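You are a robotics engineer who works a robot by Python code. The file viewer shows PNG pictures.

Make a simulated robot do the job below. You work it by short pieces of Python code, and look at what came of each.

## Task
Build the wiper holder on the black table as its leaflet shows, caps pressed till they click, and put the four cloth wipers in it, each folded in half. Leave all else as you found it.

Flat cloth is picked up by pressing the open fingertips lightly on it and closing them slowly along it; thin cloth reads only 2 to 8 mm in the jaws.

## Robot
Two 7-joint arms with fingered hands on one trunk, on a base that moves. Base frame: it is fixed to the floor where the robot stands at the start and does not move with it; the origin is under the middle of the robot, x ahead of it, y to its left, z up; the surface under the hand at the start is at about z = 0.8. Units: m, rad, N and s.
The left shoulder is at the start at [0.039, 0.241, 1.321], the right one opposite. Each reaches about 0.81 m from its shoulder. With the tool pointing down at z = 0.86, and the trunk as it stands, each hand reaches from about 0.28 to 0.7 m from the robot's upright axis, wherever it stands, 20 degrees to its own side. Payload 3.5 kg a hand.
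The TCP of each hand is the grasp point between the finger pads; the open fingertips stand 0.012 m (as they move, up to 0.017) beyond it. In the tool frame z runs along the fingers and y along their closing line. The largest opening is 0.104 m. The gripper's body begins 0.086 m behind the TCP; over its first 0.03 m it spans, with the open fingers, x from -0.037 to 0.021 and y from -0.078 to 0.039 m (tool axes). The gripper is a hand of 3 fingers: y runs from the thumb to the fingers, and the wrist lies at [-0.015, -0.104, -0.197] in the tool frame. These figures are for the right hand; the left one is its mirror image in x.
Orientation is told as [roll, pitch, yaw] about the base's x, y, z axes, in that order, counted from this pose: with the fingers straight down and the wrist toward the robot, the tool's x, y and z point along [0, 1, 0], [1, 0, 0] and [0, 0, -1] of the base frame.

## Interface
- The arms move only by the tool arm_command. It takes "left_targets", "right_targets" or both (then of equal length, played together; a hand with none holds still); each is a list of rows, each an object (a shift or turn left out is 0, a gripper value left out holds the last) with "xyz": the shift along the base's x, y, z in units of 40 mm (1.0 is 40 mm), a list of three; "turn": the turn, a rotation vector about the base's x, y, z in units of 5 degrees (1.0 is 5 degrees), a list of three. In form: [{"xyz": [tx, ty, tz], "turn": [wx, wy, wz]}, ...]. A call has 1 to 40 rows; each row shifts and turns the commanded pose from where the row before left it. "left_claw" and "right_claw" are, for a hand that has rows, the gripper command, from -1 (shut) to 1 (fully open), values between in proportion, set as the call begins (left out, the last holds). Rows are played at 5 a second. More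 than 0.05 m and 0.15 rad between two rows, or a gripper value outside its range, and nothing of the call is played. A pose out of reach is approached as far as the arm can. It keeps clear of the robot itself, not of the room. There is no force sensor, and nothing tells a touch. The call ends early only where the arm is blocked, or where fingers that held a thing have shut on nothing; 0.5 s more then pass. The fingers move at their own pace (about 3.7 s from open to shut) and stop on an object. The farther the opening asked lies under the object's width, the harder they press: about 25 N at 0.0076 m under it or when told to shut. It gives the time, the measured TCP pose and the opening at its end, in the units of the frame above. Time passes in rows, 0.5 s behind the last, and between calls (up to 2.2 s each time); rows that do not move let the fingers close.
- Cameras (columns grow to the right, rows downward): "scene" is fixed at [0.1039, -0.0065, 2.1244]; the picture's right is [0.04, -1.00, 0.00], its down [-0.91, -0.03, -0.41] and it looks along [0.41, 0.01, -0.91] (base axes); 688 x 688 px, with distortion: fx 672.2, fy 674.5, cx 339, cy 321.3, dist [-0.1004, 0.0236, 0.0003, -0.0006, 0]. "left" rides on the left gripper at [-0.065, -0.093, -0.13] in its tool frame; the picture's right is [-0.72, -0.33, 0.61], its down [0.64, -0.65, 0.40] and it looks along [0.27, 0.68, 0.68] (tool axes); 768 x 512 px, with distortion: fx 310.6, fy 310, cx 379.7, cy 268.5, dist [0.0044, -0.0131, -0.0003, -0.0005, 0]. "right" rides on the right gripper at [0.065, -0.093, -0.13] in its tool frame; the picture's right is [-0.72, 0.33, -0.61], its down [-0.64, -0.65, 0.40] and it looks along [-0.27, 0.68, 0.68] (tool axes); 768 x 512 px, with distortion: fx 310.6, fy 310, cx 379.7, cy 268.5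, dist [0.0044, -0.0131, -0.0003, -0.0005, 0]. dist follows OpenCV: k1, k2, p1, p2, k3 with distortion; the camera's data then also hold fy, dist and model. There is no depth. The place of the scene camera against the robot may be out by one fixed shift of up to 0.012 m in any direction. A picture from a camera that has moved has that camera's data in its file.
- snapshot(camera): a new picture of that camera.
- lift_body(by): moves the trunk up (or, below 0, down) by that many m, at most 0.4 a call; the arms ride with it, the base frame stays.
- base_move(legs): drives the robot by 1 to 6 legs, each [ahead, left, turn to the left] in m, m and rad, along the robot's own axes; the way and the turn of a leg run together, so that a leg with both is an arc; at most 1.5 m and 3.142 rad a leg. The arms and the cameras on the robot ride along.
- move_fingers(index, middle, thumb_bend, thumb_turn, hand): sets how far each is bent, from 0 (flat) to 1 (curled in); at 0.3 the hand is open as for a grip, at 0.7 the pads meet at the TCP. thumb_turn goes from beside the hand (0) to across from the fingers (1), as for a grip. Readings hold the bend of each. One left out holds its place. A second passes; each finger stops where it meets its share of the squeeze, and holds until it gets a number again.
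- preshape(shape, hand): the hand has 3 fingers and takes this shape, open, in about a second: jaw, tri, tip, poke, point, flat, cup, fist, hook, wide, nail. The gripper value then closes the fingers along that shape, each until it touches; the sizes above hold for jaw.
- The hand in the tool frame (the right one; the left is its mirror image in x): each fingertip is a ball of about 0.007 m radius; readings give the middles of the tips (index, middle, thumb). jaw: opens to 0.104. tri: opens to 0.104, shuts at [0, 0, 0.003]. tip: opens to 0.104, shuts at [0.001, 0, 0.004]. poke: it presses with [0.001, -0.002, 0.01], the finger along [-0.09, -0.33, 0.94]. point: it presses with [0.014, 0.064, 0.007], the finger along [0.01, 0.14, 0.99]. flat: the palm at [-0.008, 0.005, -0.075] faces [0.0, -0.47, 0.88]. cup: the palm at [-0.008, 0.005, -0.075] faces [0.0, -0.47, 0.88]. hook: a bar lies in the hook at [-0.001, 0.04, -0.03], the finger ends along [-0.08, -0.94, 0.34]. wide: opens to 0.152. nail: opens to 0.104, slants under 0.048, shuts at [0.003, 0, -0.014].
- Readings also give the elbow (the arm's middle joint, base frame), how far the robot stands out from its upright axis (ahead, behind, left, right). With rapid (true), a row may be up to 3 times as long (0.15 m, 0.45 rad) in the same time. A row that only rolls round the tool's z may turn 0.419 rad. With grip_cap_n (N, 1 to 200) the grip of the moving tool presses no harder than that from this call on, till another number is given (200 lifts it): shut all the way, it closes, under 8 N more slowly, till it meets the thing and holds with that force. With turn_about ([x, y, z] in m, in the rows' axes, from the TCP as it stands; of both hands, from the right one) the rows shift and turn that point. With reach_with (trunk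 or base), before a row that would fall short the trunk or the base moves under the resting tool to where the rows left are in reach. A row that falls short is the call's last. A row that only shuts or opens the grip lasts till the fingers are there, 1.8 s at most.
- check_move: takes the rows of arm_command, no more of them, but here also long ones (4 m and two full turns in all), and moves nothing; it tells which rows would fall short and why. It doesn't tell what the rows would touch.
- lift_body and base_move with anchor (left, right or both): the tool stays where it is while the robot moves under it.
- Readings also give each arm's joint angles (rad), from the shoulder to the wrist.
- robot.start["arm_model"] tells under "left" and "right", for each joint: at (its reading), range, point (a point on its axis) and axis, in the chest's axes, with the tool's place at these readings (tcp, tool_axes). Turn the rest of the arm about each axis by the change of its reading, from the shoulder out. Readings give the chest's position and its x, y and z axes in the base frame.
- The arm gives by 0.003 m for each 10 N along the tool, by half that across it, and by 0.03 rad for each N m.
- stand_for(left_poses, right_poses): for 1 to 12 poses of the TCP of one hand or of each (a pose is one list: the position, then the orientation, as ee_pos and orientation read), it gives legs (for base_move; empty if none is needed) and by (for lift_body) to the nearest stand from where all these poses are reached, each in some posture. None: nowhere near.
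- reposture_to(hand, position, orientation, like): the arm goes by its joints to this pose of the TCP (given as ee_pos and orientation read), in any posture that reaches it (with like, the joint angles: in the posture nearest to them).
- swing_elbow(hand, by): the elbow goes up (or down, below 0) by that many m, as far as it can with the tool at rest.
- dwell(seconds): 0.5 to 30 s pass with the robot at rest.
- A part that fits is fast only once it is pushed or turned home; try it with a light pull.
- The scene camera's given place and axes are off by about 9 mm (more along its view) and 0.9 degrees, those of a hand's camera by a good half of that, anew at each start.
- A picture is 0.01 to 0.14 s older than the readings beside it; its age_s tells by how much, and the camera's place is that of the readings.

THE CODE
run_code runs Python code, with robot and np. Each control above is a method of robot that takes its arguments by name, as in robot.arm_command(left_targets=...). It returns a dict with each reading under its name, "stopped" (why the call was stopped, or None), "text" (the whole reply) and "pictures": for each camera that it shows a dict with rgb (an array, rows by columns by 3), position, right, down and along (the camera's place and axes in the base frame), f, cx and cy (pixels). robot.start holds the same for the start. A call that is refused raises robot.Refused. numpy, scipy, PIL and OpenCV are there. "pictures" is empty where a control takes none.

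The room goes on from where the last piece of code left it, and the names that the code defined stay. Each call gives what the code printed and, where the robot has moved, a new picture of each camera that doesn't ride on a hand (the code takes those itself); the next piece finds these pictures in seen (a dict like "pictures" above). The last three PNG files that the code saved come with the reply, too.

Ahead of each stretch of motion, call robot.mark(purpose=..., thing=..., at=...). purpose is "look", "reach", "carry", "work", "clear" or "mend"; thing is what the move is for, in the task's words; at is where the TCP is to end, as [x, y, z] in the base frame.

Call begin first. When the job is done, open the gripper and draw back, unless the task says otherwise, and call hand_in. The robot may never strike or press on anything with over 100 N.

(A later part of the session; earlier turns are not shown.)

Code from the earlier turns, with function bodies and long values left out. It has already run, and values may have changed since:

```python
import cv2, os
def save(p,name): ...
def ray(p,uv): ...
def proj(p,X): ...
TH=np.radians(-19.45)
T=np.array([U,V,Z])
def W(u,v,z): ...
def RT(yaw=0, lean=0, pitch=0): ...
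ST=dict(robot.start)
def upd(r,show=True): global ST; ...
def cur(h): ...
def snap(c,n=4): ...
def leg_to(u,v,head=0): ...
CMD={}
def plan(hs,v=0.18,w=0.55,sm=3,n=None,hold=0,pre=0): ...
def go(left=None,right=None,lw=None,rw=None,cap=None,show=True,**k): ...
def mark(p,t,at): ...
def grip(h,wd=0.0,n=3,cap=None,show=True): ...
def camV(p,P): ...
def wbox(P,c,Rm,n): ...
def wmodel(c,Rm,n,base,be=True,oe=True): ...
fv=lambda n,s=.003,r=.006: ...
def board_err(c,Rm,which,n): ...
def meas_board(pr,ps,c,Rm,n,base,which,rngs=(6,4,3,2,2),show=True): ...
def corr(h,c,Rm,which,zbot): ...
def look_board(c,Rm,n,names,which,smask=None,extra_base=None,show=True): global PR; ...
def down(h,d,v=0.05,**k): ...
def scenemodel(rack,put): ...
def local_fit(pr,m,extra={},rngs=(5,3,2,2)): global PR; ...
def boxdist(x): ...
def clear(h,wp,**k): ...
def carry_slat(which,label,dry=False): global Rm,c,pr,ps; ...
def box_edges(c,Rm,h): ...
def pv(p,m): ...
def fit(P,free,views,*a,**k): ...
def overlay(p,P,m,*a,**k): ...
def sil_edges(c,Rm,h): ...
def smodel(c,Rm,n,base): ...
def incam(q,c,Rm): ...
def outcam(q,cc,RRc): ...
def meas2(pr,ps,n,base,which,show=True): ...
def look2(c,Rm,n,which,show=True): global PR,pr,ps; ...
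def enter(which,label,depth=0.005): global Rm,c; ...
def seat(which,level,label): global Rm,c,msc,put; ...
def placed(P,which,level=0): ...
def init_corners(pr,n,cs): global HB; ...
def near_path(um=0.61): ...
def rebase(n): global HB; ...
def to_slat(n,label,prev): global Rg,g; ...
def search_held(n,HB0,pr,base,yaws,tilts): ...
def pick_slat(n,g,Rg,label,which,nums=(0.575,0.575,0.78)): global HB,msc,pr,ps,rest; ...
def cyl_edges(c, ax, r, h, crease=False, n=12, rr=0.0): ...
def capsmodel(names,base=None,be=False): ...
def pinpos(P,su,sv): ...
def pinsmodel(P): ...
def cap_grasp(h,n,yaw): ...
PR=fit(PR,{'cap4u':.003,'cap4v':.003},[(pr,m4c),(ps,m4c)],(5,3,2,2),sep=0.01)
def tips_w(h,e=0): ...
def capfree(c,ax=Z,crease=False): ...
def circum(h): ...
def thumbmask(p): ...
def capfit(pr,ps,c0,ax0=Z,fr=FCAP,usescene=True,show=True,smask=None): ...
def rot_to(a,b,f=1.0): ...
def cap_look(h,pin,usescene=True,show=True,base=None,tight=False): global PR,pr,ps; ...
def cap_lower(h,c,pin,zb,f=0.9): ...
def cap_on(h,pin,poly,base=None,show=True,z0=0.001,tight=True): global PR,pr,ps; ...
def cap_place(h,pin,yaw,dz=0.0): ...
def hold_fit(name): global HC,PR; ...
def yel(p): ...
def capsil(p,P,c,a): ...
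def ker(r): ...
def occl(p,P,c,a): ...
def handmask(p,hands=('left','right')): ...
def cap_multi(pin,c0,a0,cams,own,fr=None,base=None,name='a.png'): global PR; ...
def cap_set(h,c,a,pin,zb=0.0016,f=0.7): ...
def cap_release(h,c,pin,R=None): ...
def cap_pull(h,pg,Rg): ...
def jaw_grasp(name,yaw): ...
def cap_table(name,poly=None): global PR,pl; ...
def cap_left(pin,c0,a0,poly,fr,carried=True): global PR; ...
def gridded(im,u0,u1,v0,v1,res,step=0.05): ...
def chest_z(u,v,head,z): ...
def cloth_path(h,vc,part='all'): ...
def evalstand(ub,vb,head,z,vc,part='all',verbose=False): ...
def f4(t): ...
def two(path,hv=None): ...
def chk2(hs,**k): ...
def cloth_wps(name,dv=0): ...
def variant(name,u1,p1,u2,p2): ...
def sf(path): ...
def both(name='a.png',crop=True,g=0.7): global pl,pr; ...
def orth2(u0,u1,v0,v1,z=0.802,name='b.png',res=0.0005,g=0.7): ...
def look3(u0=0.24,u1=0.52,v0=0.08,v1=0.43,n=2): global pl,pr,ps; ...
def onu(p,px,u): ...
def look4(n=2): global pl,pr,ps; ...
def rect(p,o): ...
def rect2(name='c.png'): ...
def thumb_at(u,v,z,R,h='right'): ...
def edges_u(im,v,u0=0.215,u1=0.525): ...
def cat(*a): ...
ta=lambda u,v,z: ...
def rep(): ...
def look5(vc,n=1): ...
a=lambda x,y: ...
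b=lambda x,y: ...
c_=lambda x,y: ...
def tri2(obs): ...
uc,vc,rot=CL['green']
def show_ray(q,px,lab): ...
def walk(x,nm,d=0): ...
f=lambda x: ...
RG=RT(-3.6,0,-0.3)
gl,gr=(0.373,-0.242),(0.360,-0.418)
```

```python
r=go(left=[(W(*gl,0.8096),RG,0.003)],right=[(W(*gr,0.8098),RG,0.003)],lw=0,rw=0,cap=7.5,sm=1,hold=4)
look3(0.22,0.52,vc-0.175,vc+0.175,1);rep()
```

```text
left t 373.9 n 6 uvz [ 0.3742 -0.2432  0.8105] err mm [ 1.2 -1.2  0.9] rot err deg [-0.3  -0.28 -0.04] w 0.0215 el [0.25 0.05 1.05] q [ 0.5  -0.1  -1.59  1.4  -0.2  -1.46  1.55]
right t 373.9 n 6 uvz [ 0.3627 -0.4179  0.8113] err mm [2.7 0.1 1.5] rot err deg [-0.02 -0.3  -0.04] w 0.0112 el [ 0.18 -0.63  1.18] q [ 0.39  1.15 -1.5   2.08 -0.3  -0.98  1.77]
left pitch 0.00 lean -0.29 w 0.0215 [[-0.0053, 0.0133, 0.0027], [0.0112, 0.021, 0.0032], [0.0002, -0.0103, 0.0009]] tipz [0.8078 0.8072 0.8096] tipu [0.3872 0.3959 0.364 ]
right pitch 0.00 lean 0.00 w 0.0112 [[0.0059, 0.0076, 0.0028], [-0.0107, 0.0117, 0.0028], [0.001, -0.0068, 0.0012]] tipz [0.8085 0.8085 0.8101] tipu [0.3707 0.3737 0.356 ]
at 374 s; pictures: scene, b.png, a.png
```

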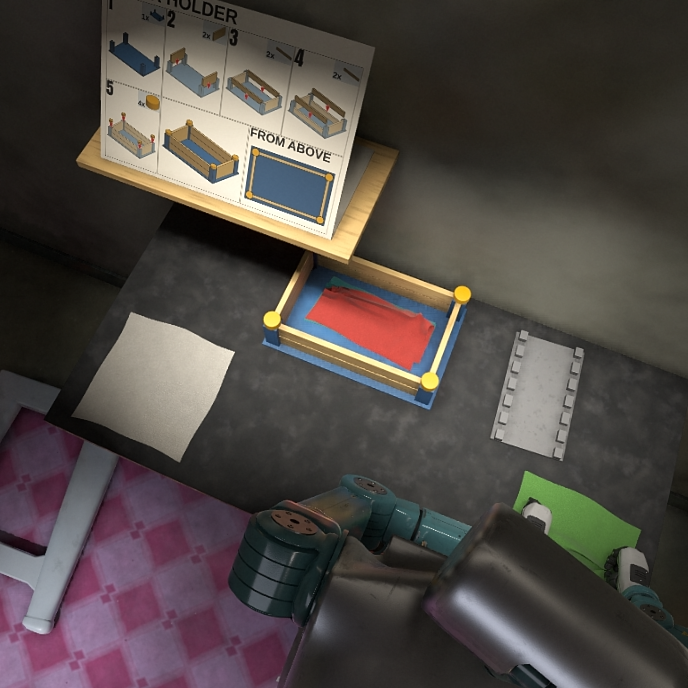

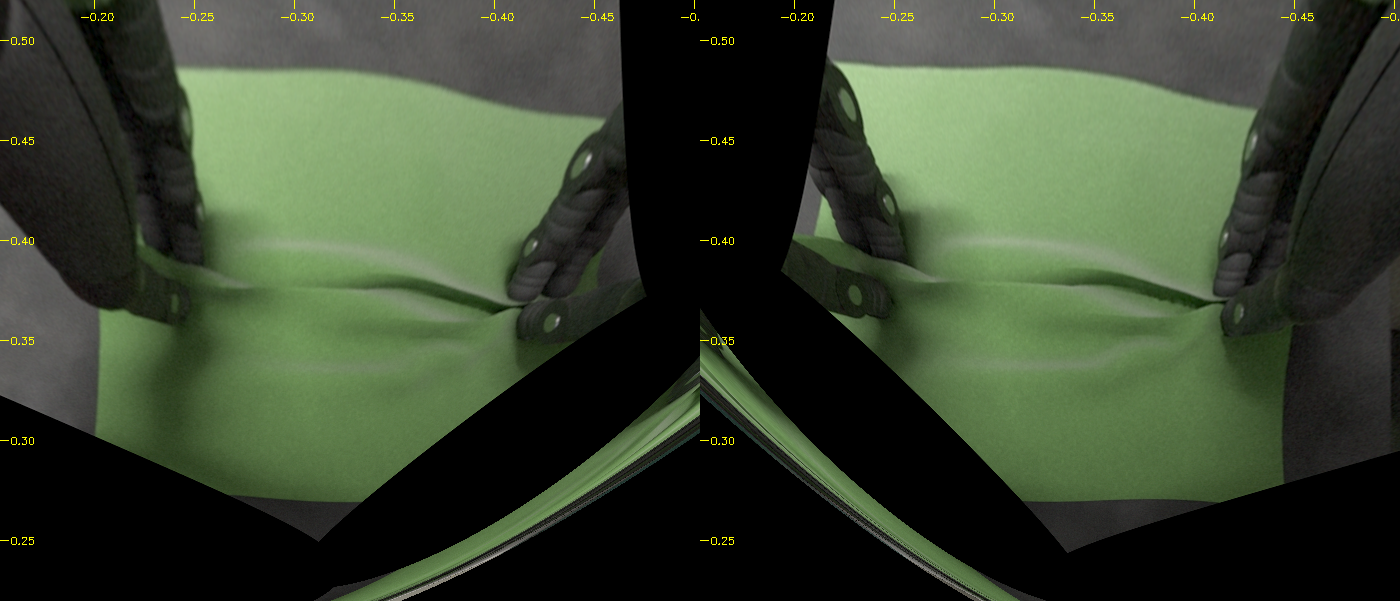

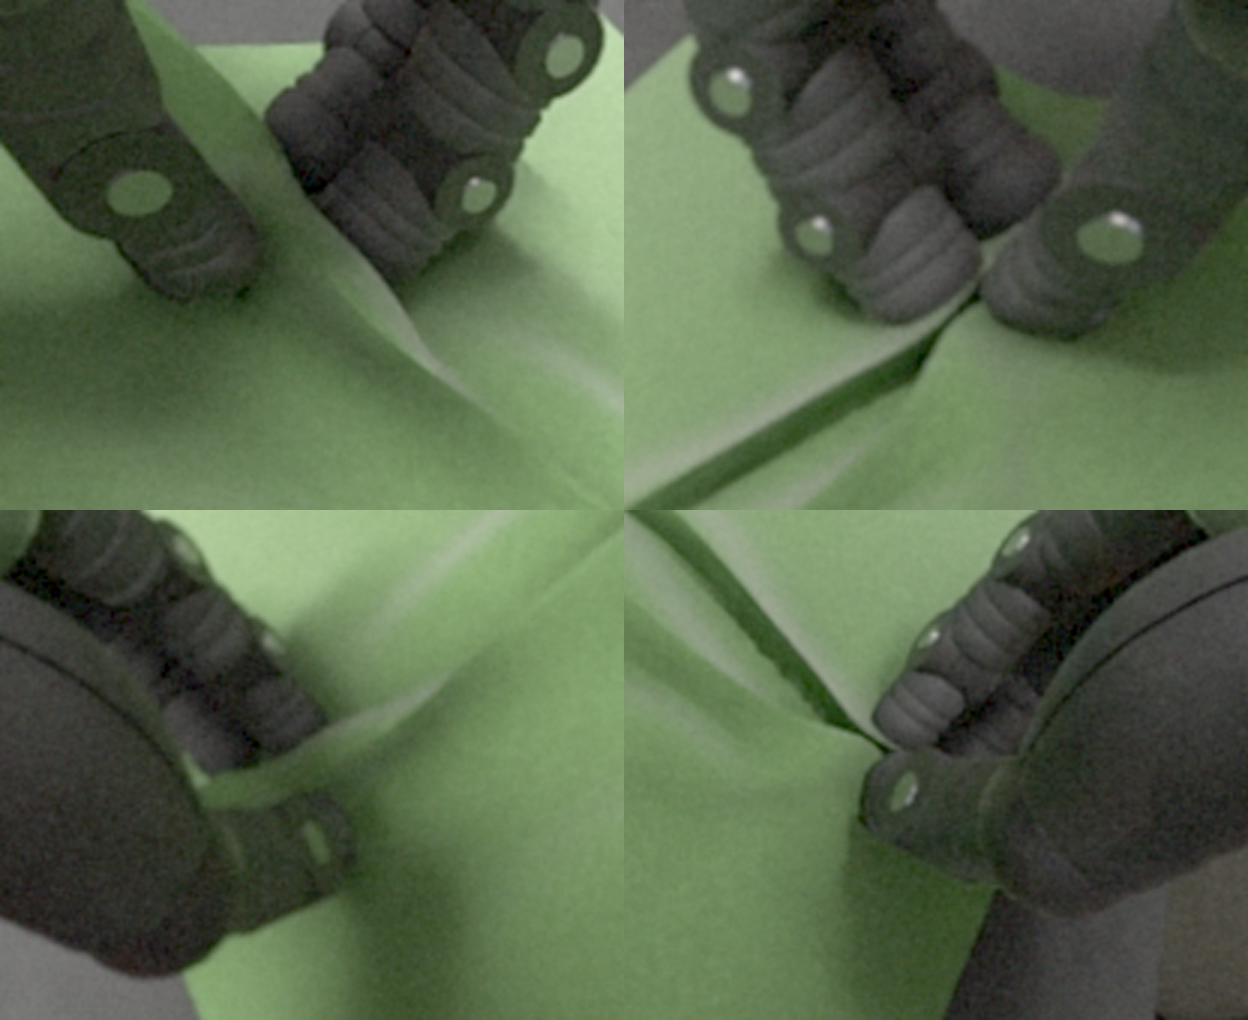

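```python
mark('carry','green cloth wiper',W(*gr,0.84))
r=go(left=[(W(*gl,0.8104),RG,0.001),(W(gl[0]+0.004,gl[1],0.84),RG,0.045)],right=[(W(*gr,0.8106),RG,0.001),(W(gr[0]+0.004,gr[1],0.84),RG,0.045)],lw=0,rw=0,cap=12,sm=1)
look3(0.22,0.52,vc-0.175,vc+0.175,1);rep()
```

```text
left t 376.0 n 8 uvz [ 0.3778 -0.2423  0.8398] err mm [ 0.8 -0.3 -0.2] rot err deg [-0.12 -0.12 -0.04] w 0.0119 el [0.26 0.06 1.06] q [ 0.53 -0.08 -1.57  1.51 -0.16 -1.55  1.52]
right t 376.0 n 8 uvz [ 0.3646 -0.418   0.8399] err mm [ 0.6 -0.  -0.1] rot err deg [-0.   -0.01  0.07] w 0.0089 el [ 0.18 -0.64  1.2 ] q [ 0.42  1.21 -1.48  2.18 -0.23 -1.02  1.72]
left pitch -0.17 lean -0.11 w 0.0119 [[-0.0057, 0.0085, 0.003], [0.0105, 0.0141, 0.0019], [-0.001, -0.0046, 0.0001]] tipz [0.8368 0.8378 0.8397] tipu [0.386  0.3926 0.3732]
right pitch -0.29 lean 0.00 w 0.0089 [[0.0059, 0.0076, 0.0028], [-0.0105, 0.0077, 0.0025], [0.0009, -0.0051, 0.0002]] tipz [0.8371 0.8374 0.8397] tipu [0.3725 0.3716 0.3596]
at 376 s; pictures: scene, b.png, a.png
```

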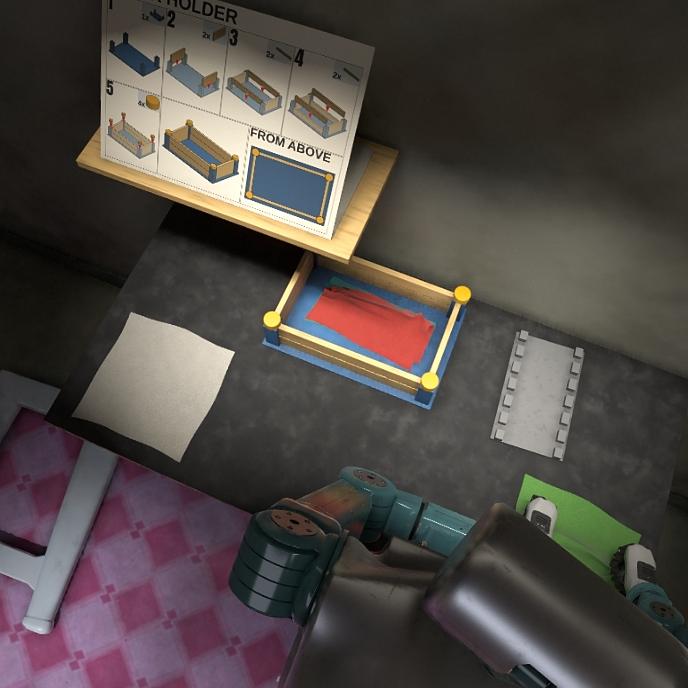

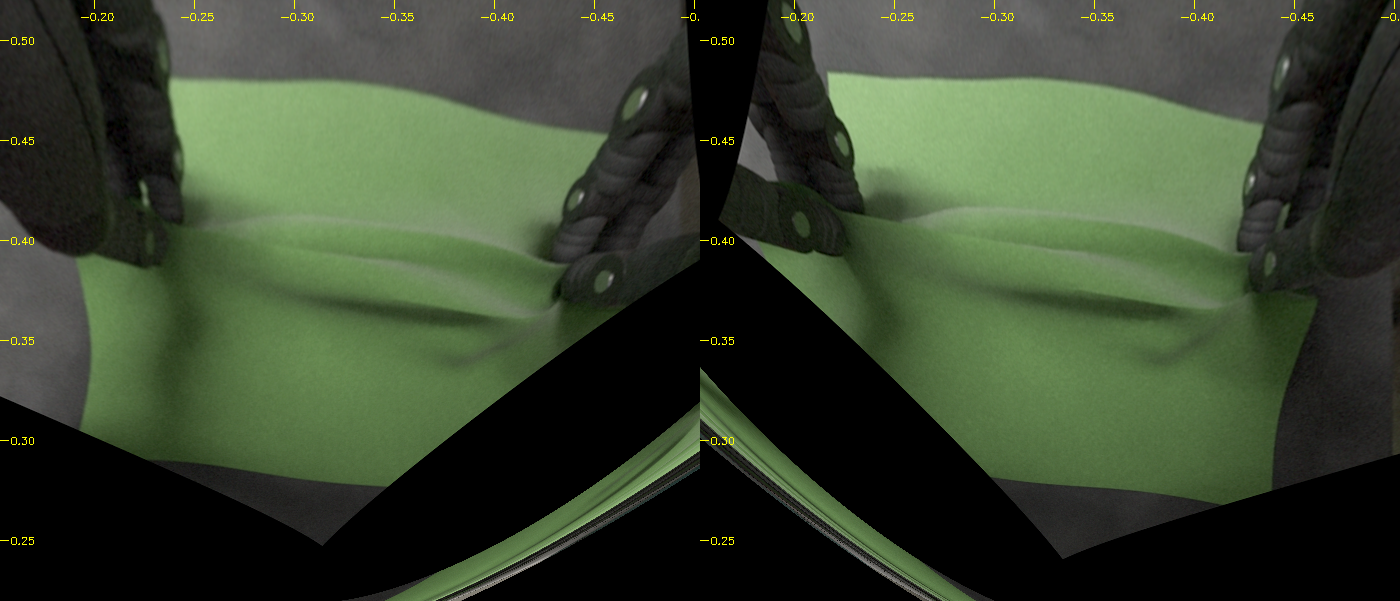

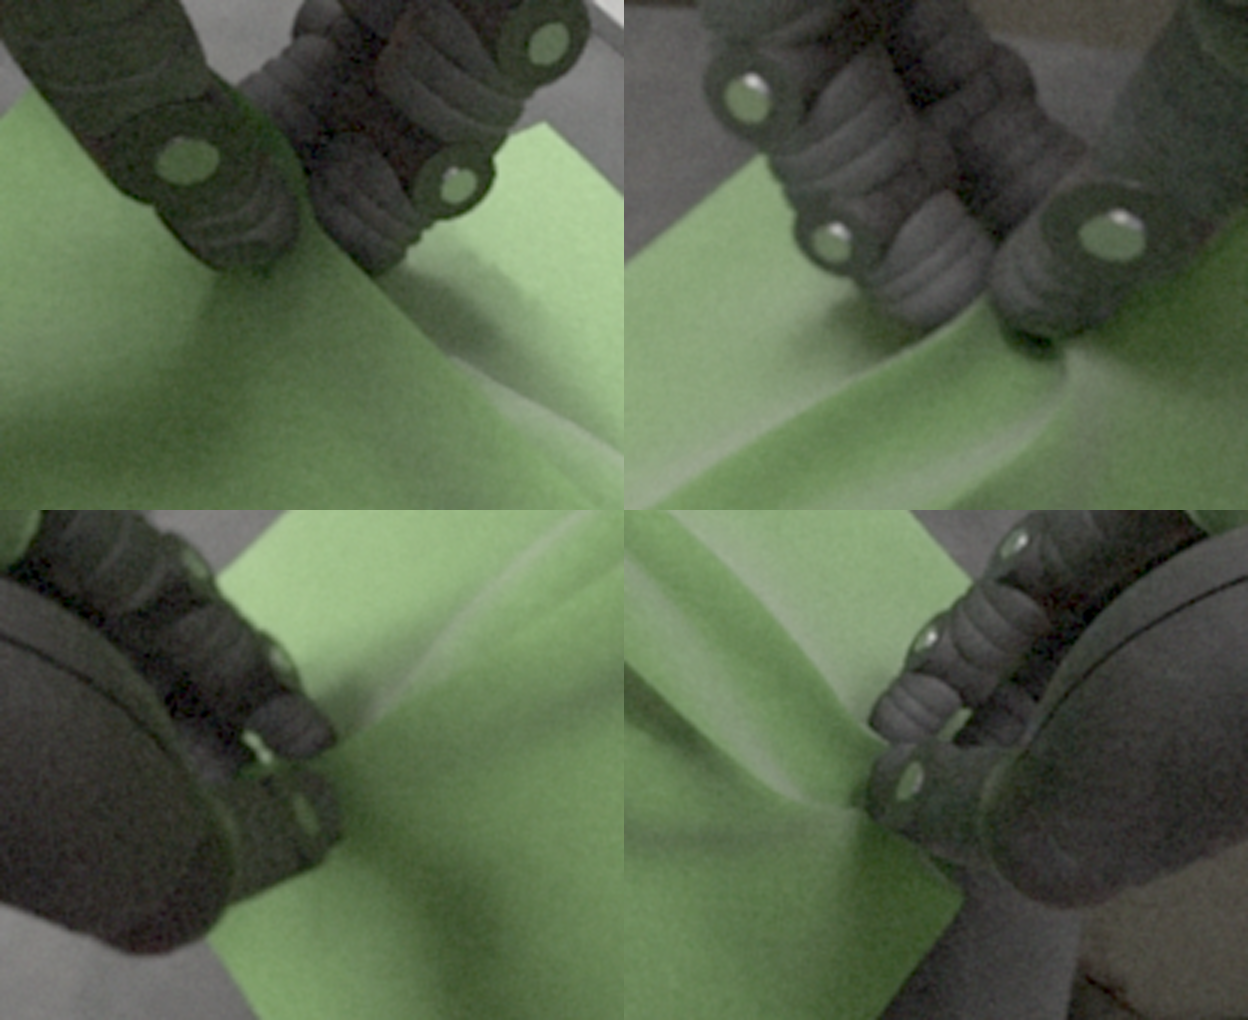

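```python
HV=0.0885
hs=two([(0.385,-0.33,0.87,0,3.6,0.07),(0.42,-0.305,0.94,2,2.5,0.11),(0.465,-0.25,0.99,5,1,0.15),(0.505,-0.18,1.035,8,0,0.15)])
st,tr,a_=plan(hs);t=robot.check_move(**a_)['text'];print(t[:300])
if 'every row is in reach' in t:
    mark('carry','green cloth wiper',hs['right'][-1][0])
    r=go(**hs)
    pl=snap('left',1);pr=snap('right',1)
    save(f(np.hstack([pl['rgb'],pr['rgb']])),'b.png')
```

```text
every row is in reach
left fingertips at the last pose, as now bent (base frame): [[0.453, -0.263, 1.033], [0.463, -0.249, 1.034], [0.441, -0.254, 1.034]]
right fingertips at the last pose, as now bent (base frame): [[0.397, -0.419, 1.033], [0.391, -0.435, 1.034], [0.383, -0.419, 1.034]]
left t 379.5 n 15 uvz [ 0.5056 -0.0909  1.0352] err mm [0.6 0.6 0.2] rot err deg [ 0.11 -0.02 -0.24] w 0.0112 el [0.35 0.19 1.13] q [ 0.87  0.35 -1.24  2.14  0.15 -1.82  1.29]
right t 379.5 n 15 uvz [ 0.5057 -0.269   1.0345] err mm [ 0.7 -0.5 -0.5] rot err deg [ 0.17 -0.02 -0.35] w 0.0086 el [ 0.32 -0.56  1.18] q [ 0.94  0.75 -1.27  2.33  0.3  -1.62  1.36]
at 380 s; pictures: scene, b.png
```

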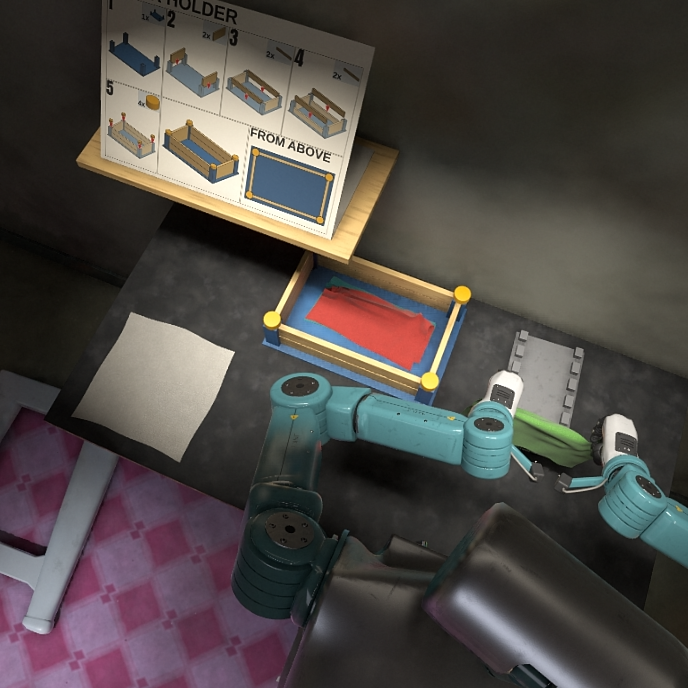

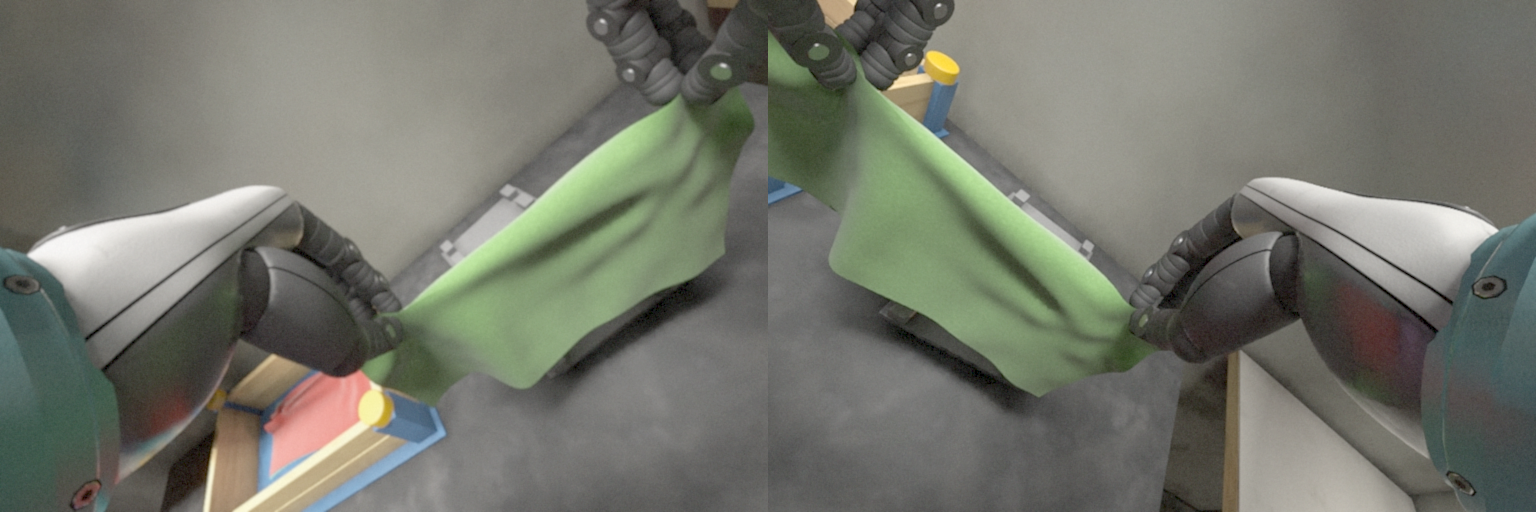

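```python
Lq=camV(pl,PR);Rq=camV(pr,PR)
print('right corner',tri2([(Lq,np.array([724,254.])),(Rq,np.array([273,396.]))]))
print('flute',tri2([(Lq,np.array([522,388.])),(Rq,np.array([64,268.]))]))
print('valley',tri2([(Lq,np.array([472,373.])),(Rq,np.array([70,210.]))]))
for u_ in (0.49,0.5,0.51,0.52):print('left corner',u_,onu(pl,np.array([440,403.]),u_))
mark('carry','green cloth wiper',W(0.505,0.182-HV,1.035))
r=upd(robot.base_move(legs=[leg_to(0.084,0.237,0)]),False);CMD.clear()
print(r['stopped'],ST['time'],T@np.r_[ST['robot x, y, heading'][:2],0],np.degrees(ST['robot x, y, heading'][2]-TH))
for h in('left','right'):print(h,T@cur(h)[0])
look4(1)
```

```text
right corner (array([ 0.5085, -0.2832,  0.8707]), [array([-2.1, -2.7]), array([-2.1,  2. ])])
flute (array([ 0.4903, -0.1133,  0.9082]), [array([-0.2, -0.3]), array([-0.4,  0.2])])
valley (array([ 0.5153, -0.0895,  0.9224]), [array([-0.9, -1.8]), array([-2.4,  1.2])])
left corner 0.49 [ 0.49   -0.0696  0.9588]
left corner 0.5 [ 0.5    -0.0609  0.9387]
left corner 0.51 [ 0.51   -0.0523  0.9186]
left corner 0.52 [ 0.52   -0.0437  0.8985]
None 382.2 [0.0787 0.2303 0.    ] -0.030565034447992388
left [0.4992 0.2661 1.0347]
right [0.4993 0.0891 1.0345]
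left 0.0112 [[-0.0057, 0.0085, 0.003], [0.0106, 0.0124, 0.0018], [0.0003, -0.0049, 0.0008]]
right 0.0086 [[0.0059, 0.0076, 0.0028], [-0.0105, 0.0077, 0.0025], [-0.0003, -0.0044, 0.0001]]
at 382 s; pictures: scene, b.png, a.png
```

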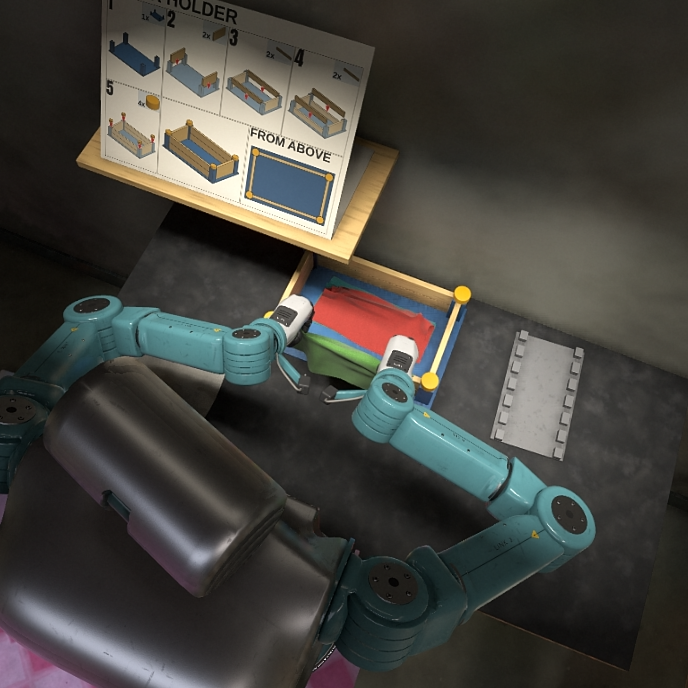

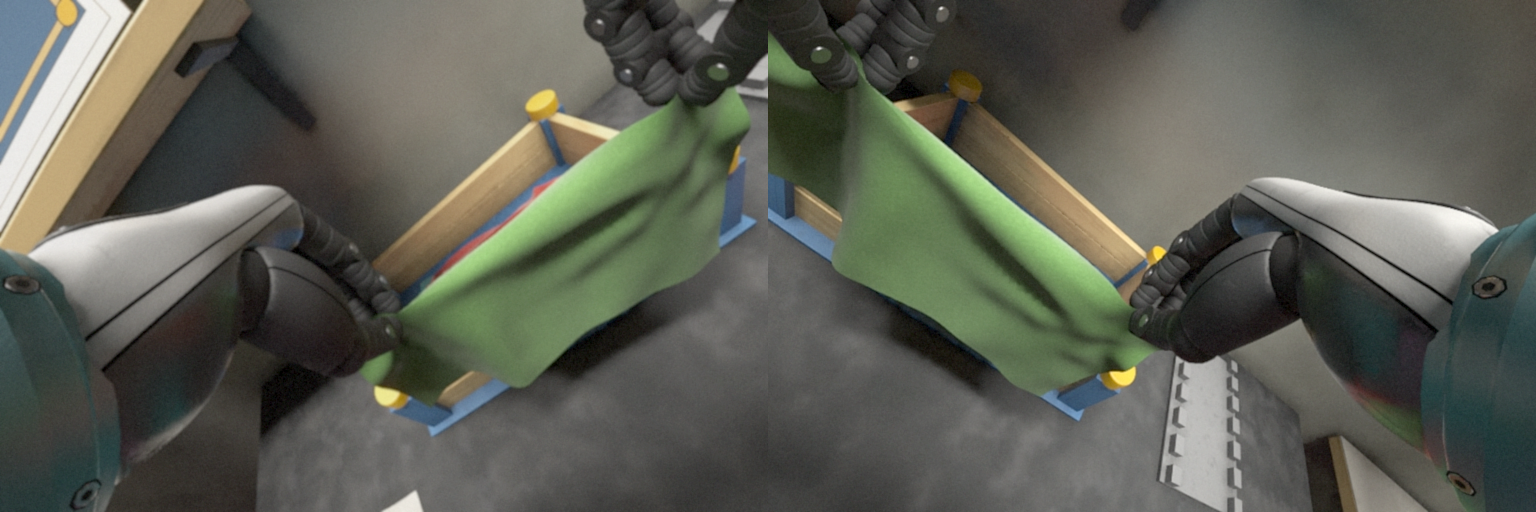

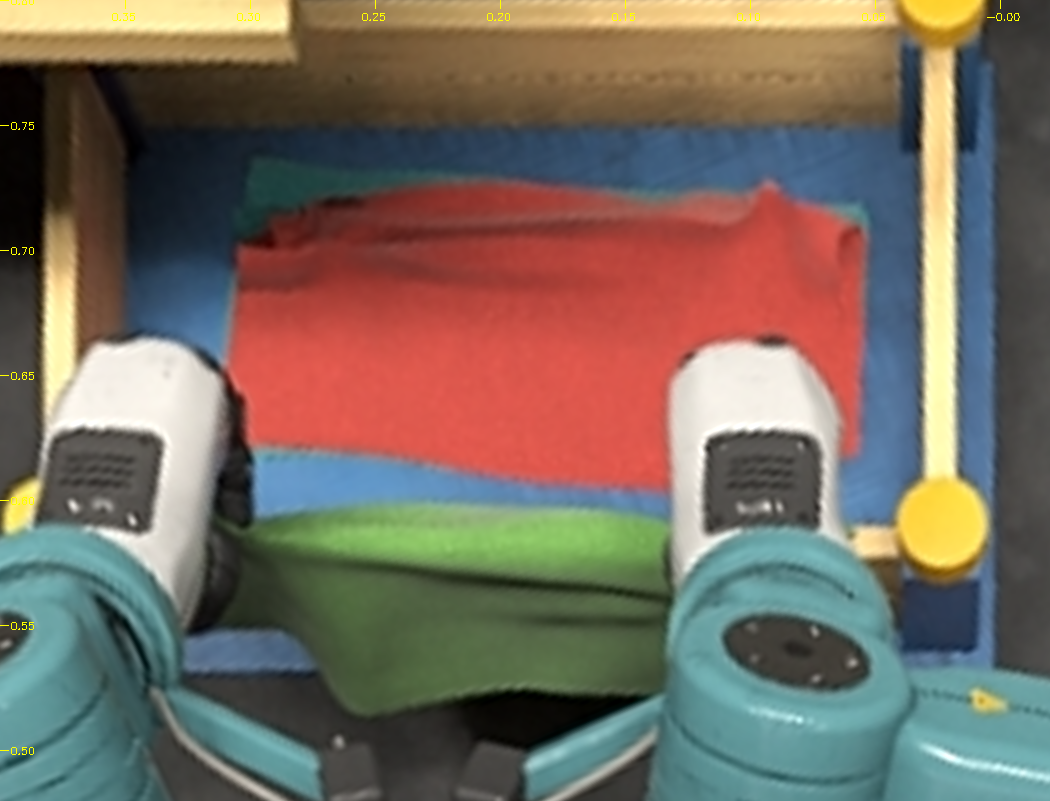

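```python
pl=snap('left',3);pr=snap('right',3);ps=snap('scene',3)
Lq=camV(pl,PR);Rq=camV(pr,PR);Sq=camV(ps,PR)
def markpts(q,img,pts,x0,y0,s):
    im=img.copy()
    for i,p in enumerate(pts):
        x,y=(proj(q,W(*p))-[x0,y0]+.5)*s
        cv2.circle(im,(int(x),int(y)),4,(255,0,255),1);cv2.putText(im,str(i),(int(x)+4,int(y)),0,0.45,(255,0,255),1)
    return im
pts=[(0.51,0.035,0.935),(0.51,0.05,0.93),(0.52,0.065,0.925),(0.51,0.305,0.905),(0.51,0.285,0.90),(0.51,0.32,0.91)]
save(markpts(Lq,cv2.resize(f(pl['rgb'][40:450,330:768]),None,fx=2.6,fy=2.6,interpolation=cv2.INTER_CUBIC),pts,330,40,2.6),'a.png')
save(markpts(Rq,cv2.resize(f(pr['rgb'][20:430,0:438]),None,fx=2.6,fy=2.6,interpolation=cv2.INTER_CUBIC),pts,0,20,2.6),'b.png')
```

```text
at 383 s; pictures: a.png, b.png
```

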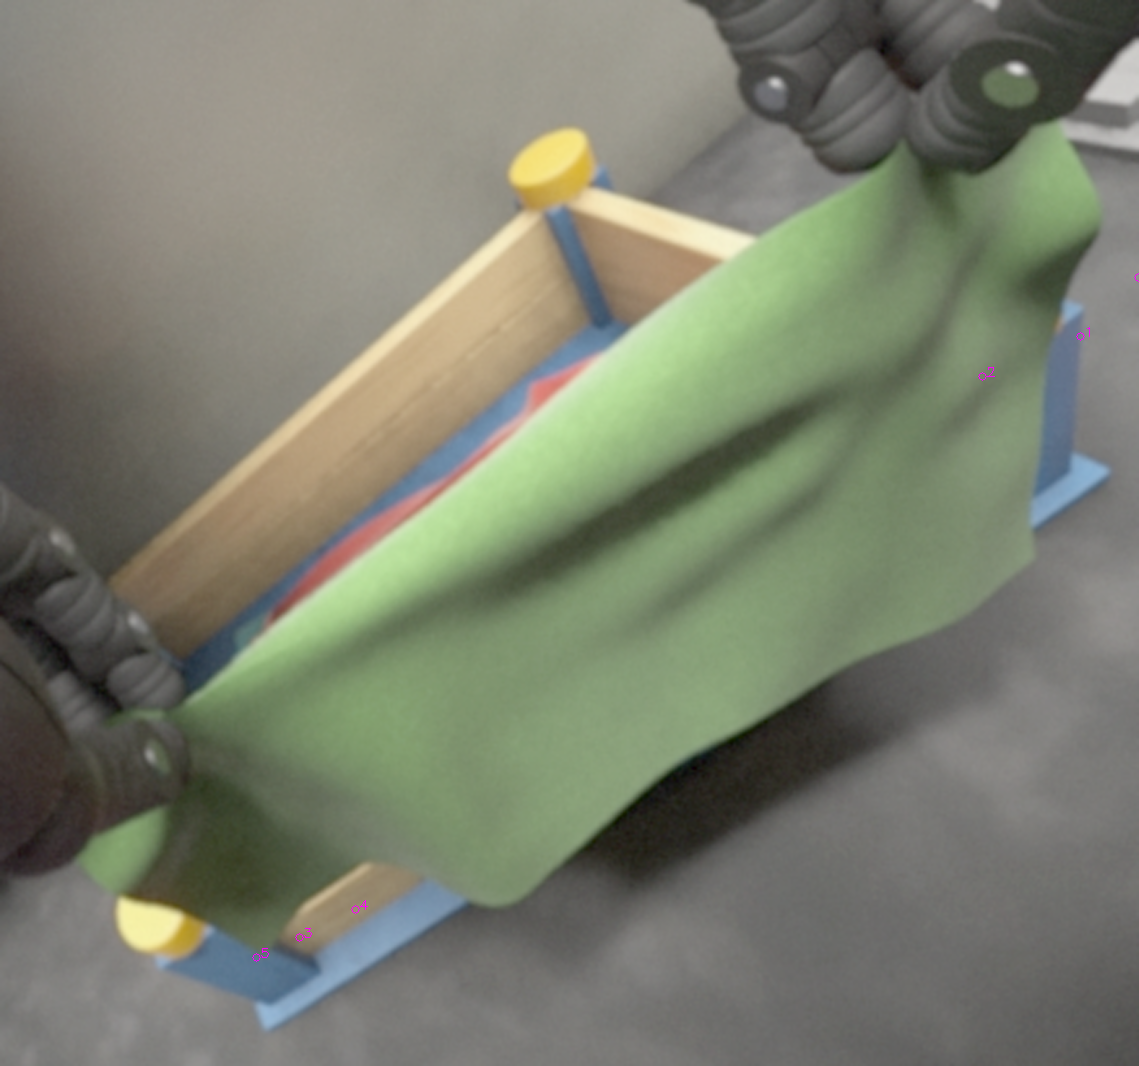

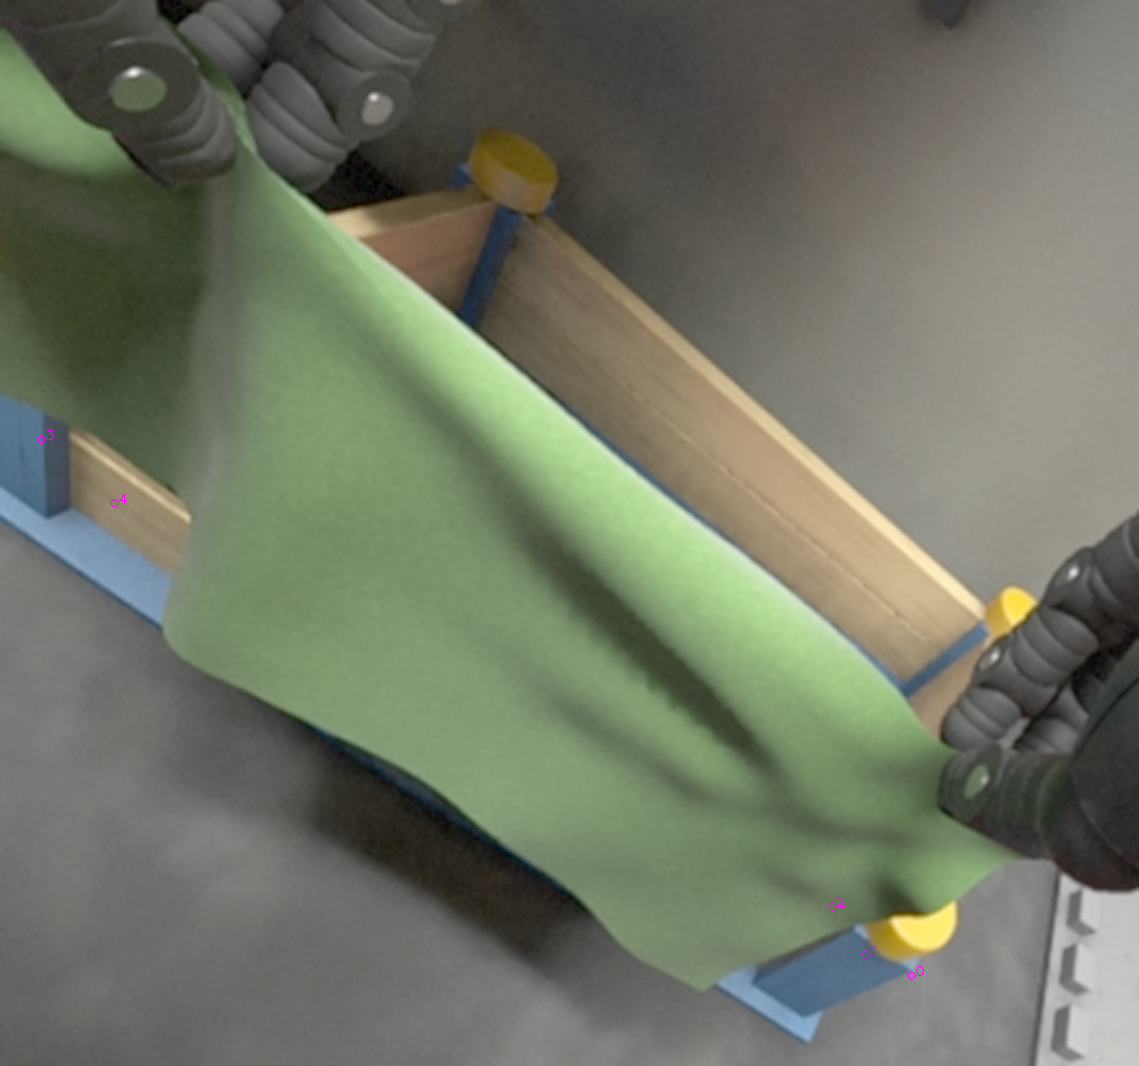

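```python
print('right corner',tri2([(Lq,np.array([727.4,254.3])),(Rq,np.array([270.1,400.1]))]))
g=lambda x:(255*(x/255.)**0.45).astype(np.uint8)
save(np.hstack([cv2.resize(g(pl['rgb'][0:200,130:380]),None,fx=3,fy=3,interpolation=cv2.INTER_CUBIC),cv2.resize(g(pr['rgb'][0:200,250:500]),None,fx=3,fy=3,interpolation=cv2.INTER_CUBIC)]),'a.png')
print('tip',tri2([(Lq,np.array([309,125.])),(Rq,np.array([366,25.]))]))
print('tip on wall',onu(pl,np.array([309,125.]),0.8075),onu(pr,np.array([366,25.]),0.8075))
for px in((180,68),(205,42),(225,55),(235,40)):
    d=ray(Lq,np.array(px,float));print(px,np.round(T@(Lq['position']+d*(1.176-Lq['position'][2])/d[2]),3))
```

```text
right corner (array([0.4971, 0.076 , 0.8759]), [array([-0.9, -1. ]), array([-0.7,  0.8])])
tip (array([0.912 , 0.2658, 1.0534]), [array([-1. , -1.4]), array([-1.4,  1.2])])
tip on wall [0.8075 0.2538 1.0714] [0.8075 0.243  1.0742]
(180, 68) [0.586 0.251 1.176]
(205, 42) [0.607 0.237 1.176]
(225, 55) [0.787 0.26  1.176]
(235, 40) [0.775 0.241 1.176]
at 383 s; pictures: a.png
```

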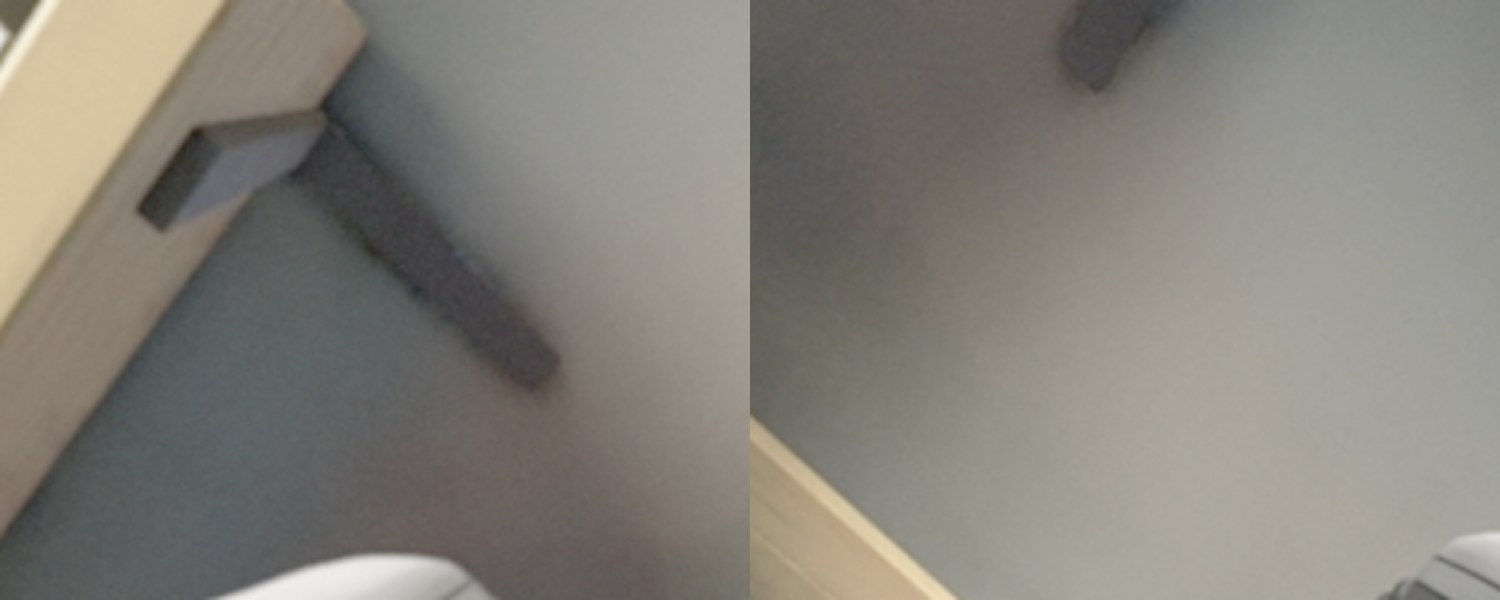

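```python
HV=0.0888
p1=[(0.535,0.176,1.047,13,0,0.12),(0.605,0.175,1.033,28,0,0.12),(0.68,0.175,1.008,38,0,0.12),(0.723,0.175,0.998,40,0,0.09),(0.725,0.175,0.974,36,0,0.05)]
pL=[(0.722,0.197,0.935,28,0,0.06),(0.695,0.198,0.91,20,0,0.07),(0.662,0.198,0.88,12,0,0.07),(0.638,0.198,0.862,6,0,0.07),(0.625,0.198,0.853,3,0,0.05)]
pR=[(0.706,0.197,0.92,28,0,0.06),(0.685,0.198,0.898,20,0,0.07),(0.66,0.198,0.872,12,0,0.07),(0.642,0.198,0.857,6,0,0.07),(0.632,0.198,0.848,3,0,0.05)]
hs1=two(p1);hs2={'left':two(pL)['left'],'right':two(pR)['right']}
clear('left',hs1['left']);clear('right',hs1['right']);chk2(hs1)
al=cat(hs1,hs2);clear('left',al['left']);chk2(al,v=0.2)
```

```text
left shelf clearance 0.025 at 4 wall 0.056 ik 0.0001 wrist end [0.5245 0.2789 1.0721] q [ 0.95  0.18 -1.37  1.19 -0.4  -0.98  1.59]
right shelf clearance 0.107 at 3 wall 0.056 ik 0.0 wrist end [0.5245 0.0711 1.0722] q [ 0.92  0.48 -1.34  1.39 -0.38 -0.88  1.6 ]
15 rows; ['every row is in reach']
left shelf clearance 0.025 at 4 wall 0.054 ik 0.0001 wrist end [0.5103 0.3019 1.0445] q [ 0.89  0.24 -1.37  1.23  0.21 -1.03  1.27]
28 rows; ['every row is in reach']
at 383 s; pictures: scene
```

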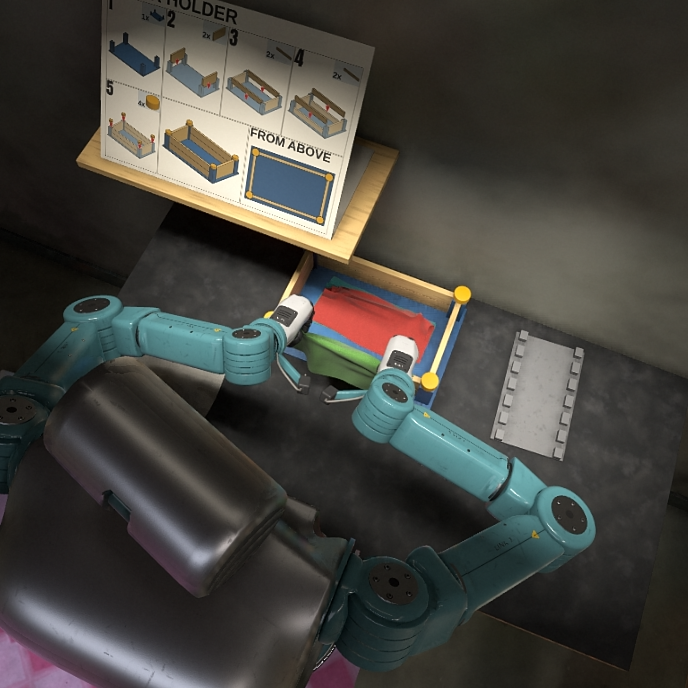

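```python
p1=[(0.535,0.176,1.045,18,0,0.12),(0.60,0.175,1.028,31,0,0.12),(0.675,0.175,1.005,40,0,0.12),(0.723,0.175,0.996,41,0,0.09),(0.725,0.175,0.974,36,0,0.05)]
hs1=two(p1);clear('left',hs1['left']);chk2(hs1)
mark('carry','green cloth wiper',hs1['right'][-1][0])
r=go(**hs1)
look4(1)
```

```text
left shelf clearance 0.034 at 4 wall 0.056 ik 0.0 wrist end [0.5245 0.2789 1.0721] q [ 0.96  0.18 -1.39  1.19 -0.39 -0.99  1.6 ]
15 rows; ['every row is in reach']
left t 386.4 n 15 uvz [0.7256 0.2631 0.9743] err mm [ 0.6 -0.7  0.3] rot err deg [-0.23 -0.21  0.26] w 0.0112 el [0.36 0.49 1.14] q [ 0.96  0.18 -1.38  1.19 -0.4  -0.99  1.61]
right t 386.4 n 15 uvz [0.7253 0.086  0.974 ] err mm [ 0.3 -0.2  0. ] rot err deg [ 0.   -0.21  0.03] w 0.0086 el [ 0.34 -0.13  1.15] q [ 0.93  0.48 -1.35  1.39 -0.38 -0.88  1.62]
left 0.0112 [[-0.0057, 0.0085, 0.003], [0.0108, 0.0145, 0.0035], [0.0003, -0.0049, 0.0008]]
right 0.0086 [[0.006, 0.0072, 0.0024], [-0.0105, 0.0077, 0.0025], [-0.0003, -0.0044, 0.0001]]
at 386 s; pictures: scene, b.png, a.png
```

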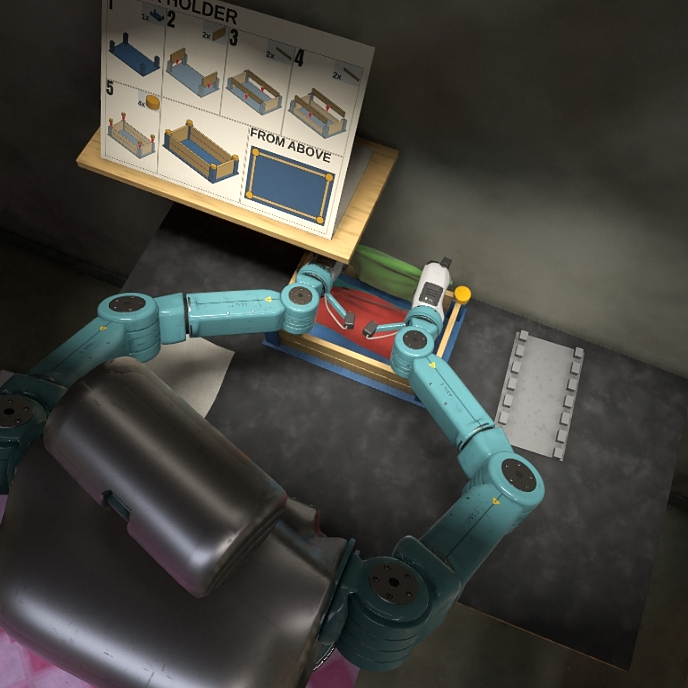

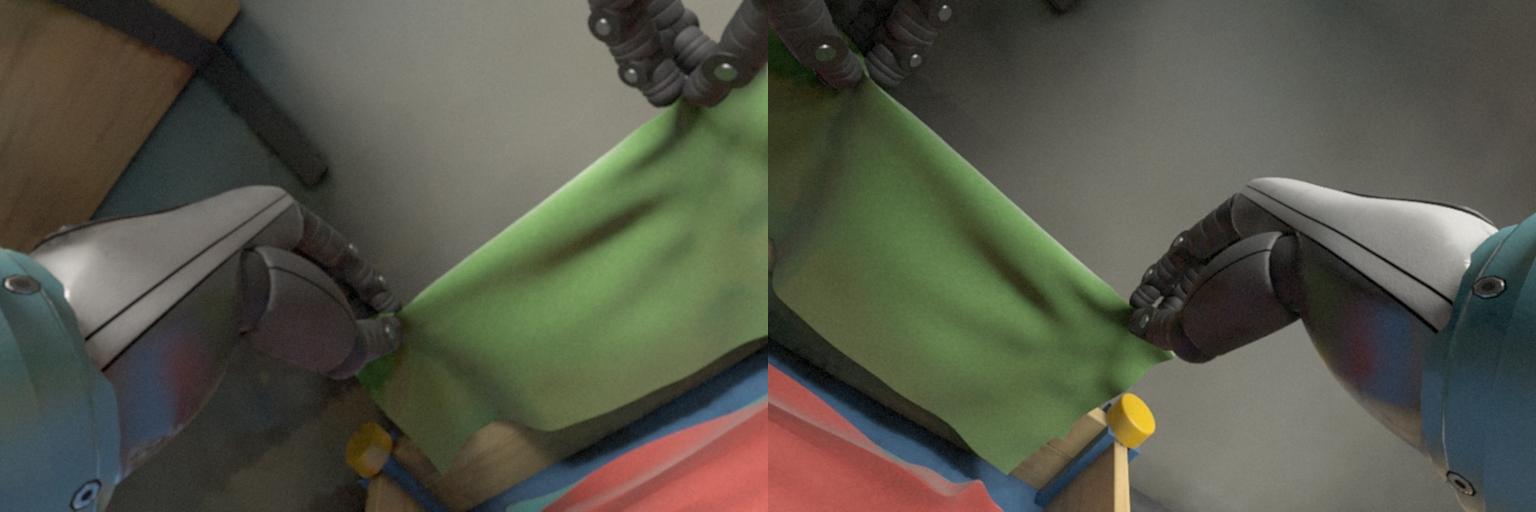

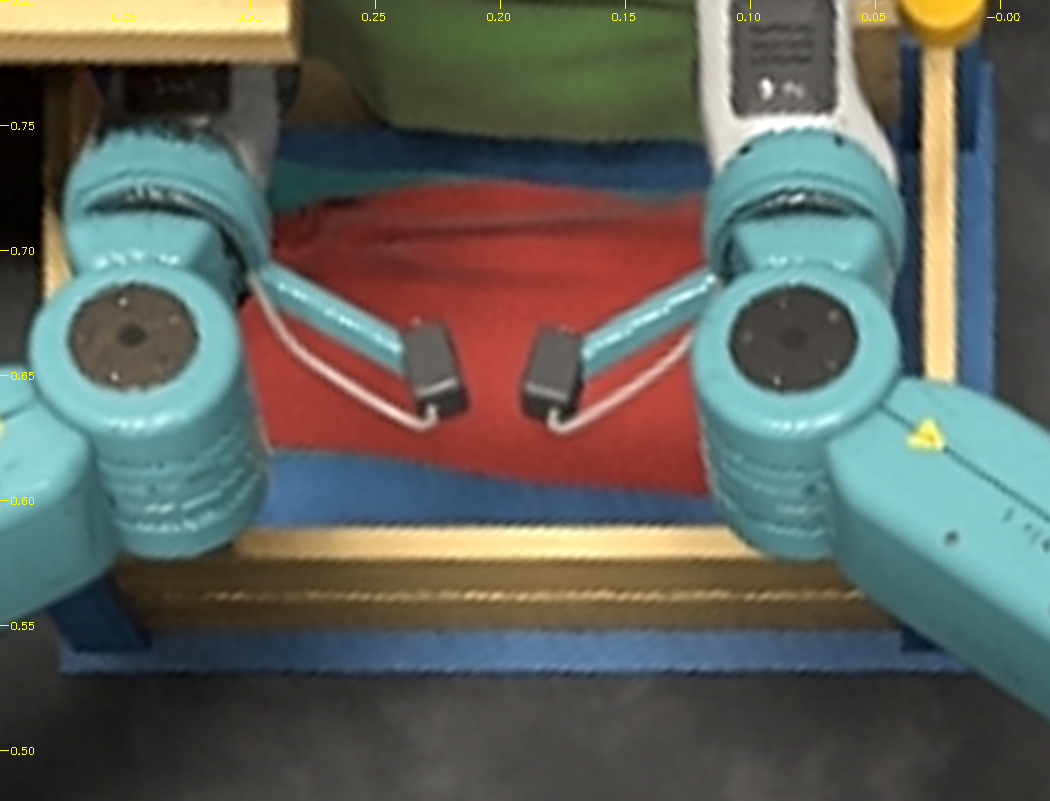

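```python
pl=snap('left',3);pr=snap('right',3)
Lq=camV(pl,PR);Rq=camV(pr,PR)
save(cv2.resize(g(pl['rgb'][260:512,330:768]),None,fx=3,fy=3,interpolation=cv2.INTER_CUBIC),'a.png')
save(cv2.resize(g(pr['rgb'][240:512,0:438]),None,fx=3,fy=3,interpolation=cv2.INTER_CUBIC),'b.png')
for u_ in(0.72,0.73,0.74):print(u_,'left corner',onu(pl,np.array([443,473.]),u_),'right corner',onu(pr,np.array([241,474.]),u_))
print('flute',tri2([(Lq,np.array([545,430.])),(Rq,np.array([4,292.]))]))
```

```text
0.72 left corner [0.72   0.3034 0.8771] right corner [0.72   0.0784 0.8425]
0.73 left corner [0.73   0.3103 0.8671] right corner [0.73   0.0738 0.831 ]
0.74 left corner [0.74   0.3172 0.8572] right corner [0.74   0.0692 0.8196]
flute (array([0.7334, 0.24  , 0.8531]), [array([0.2, 0.4]), array([ 0.5, -0.3])])
at 387 s; pictures: a.png, b.png
```

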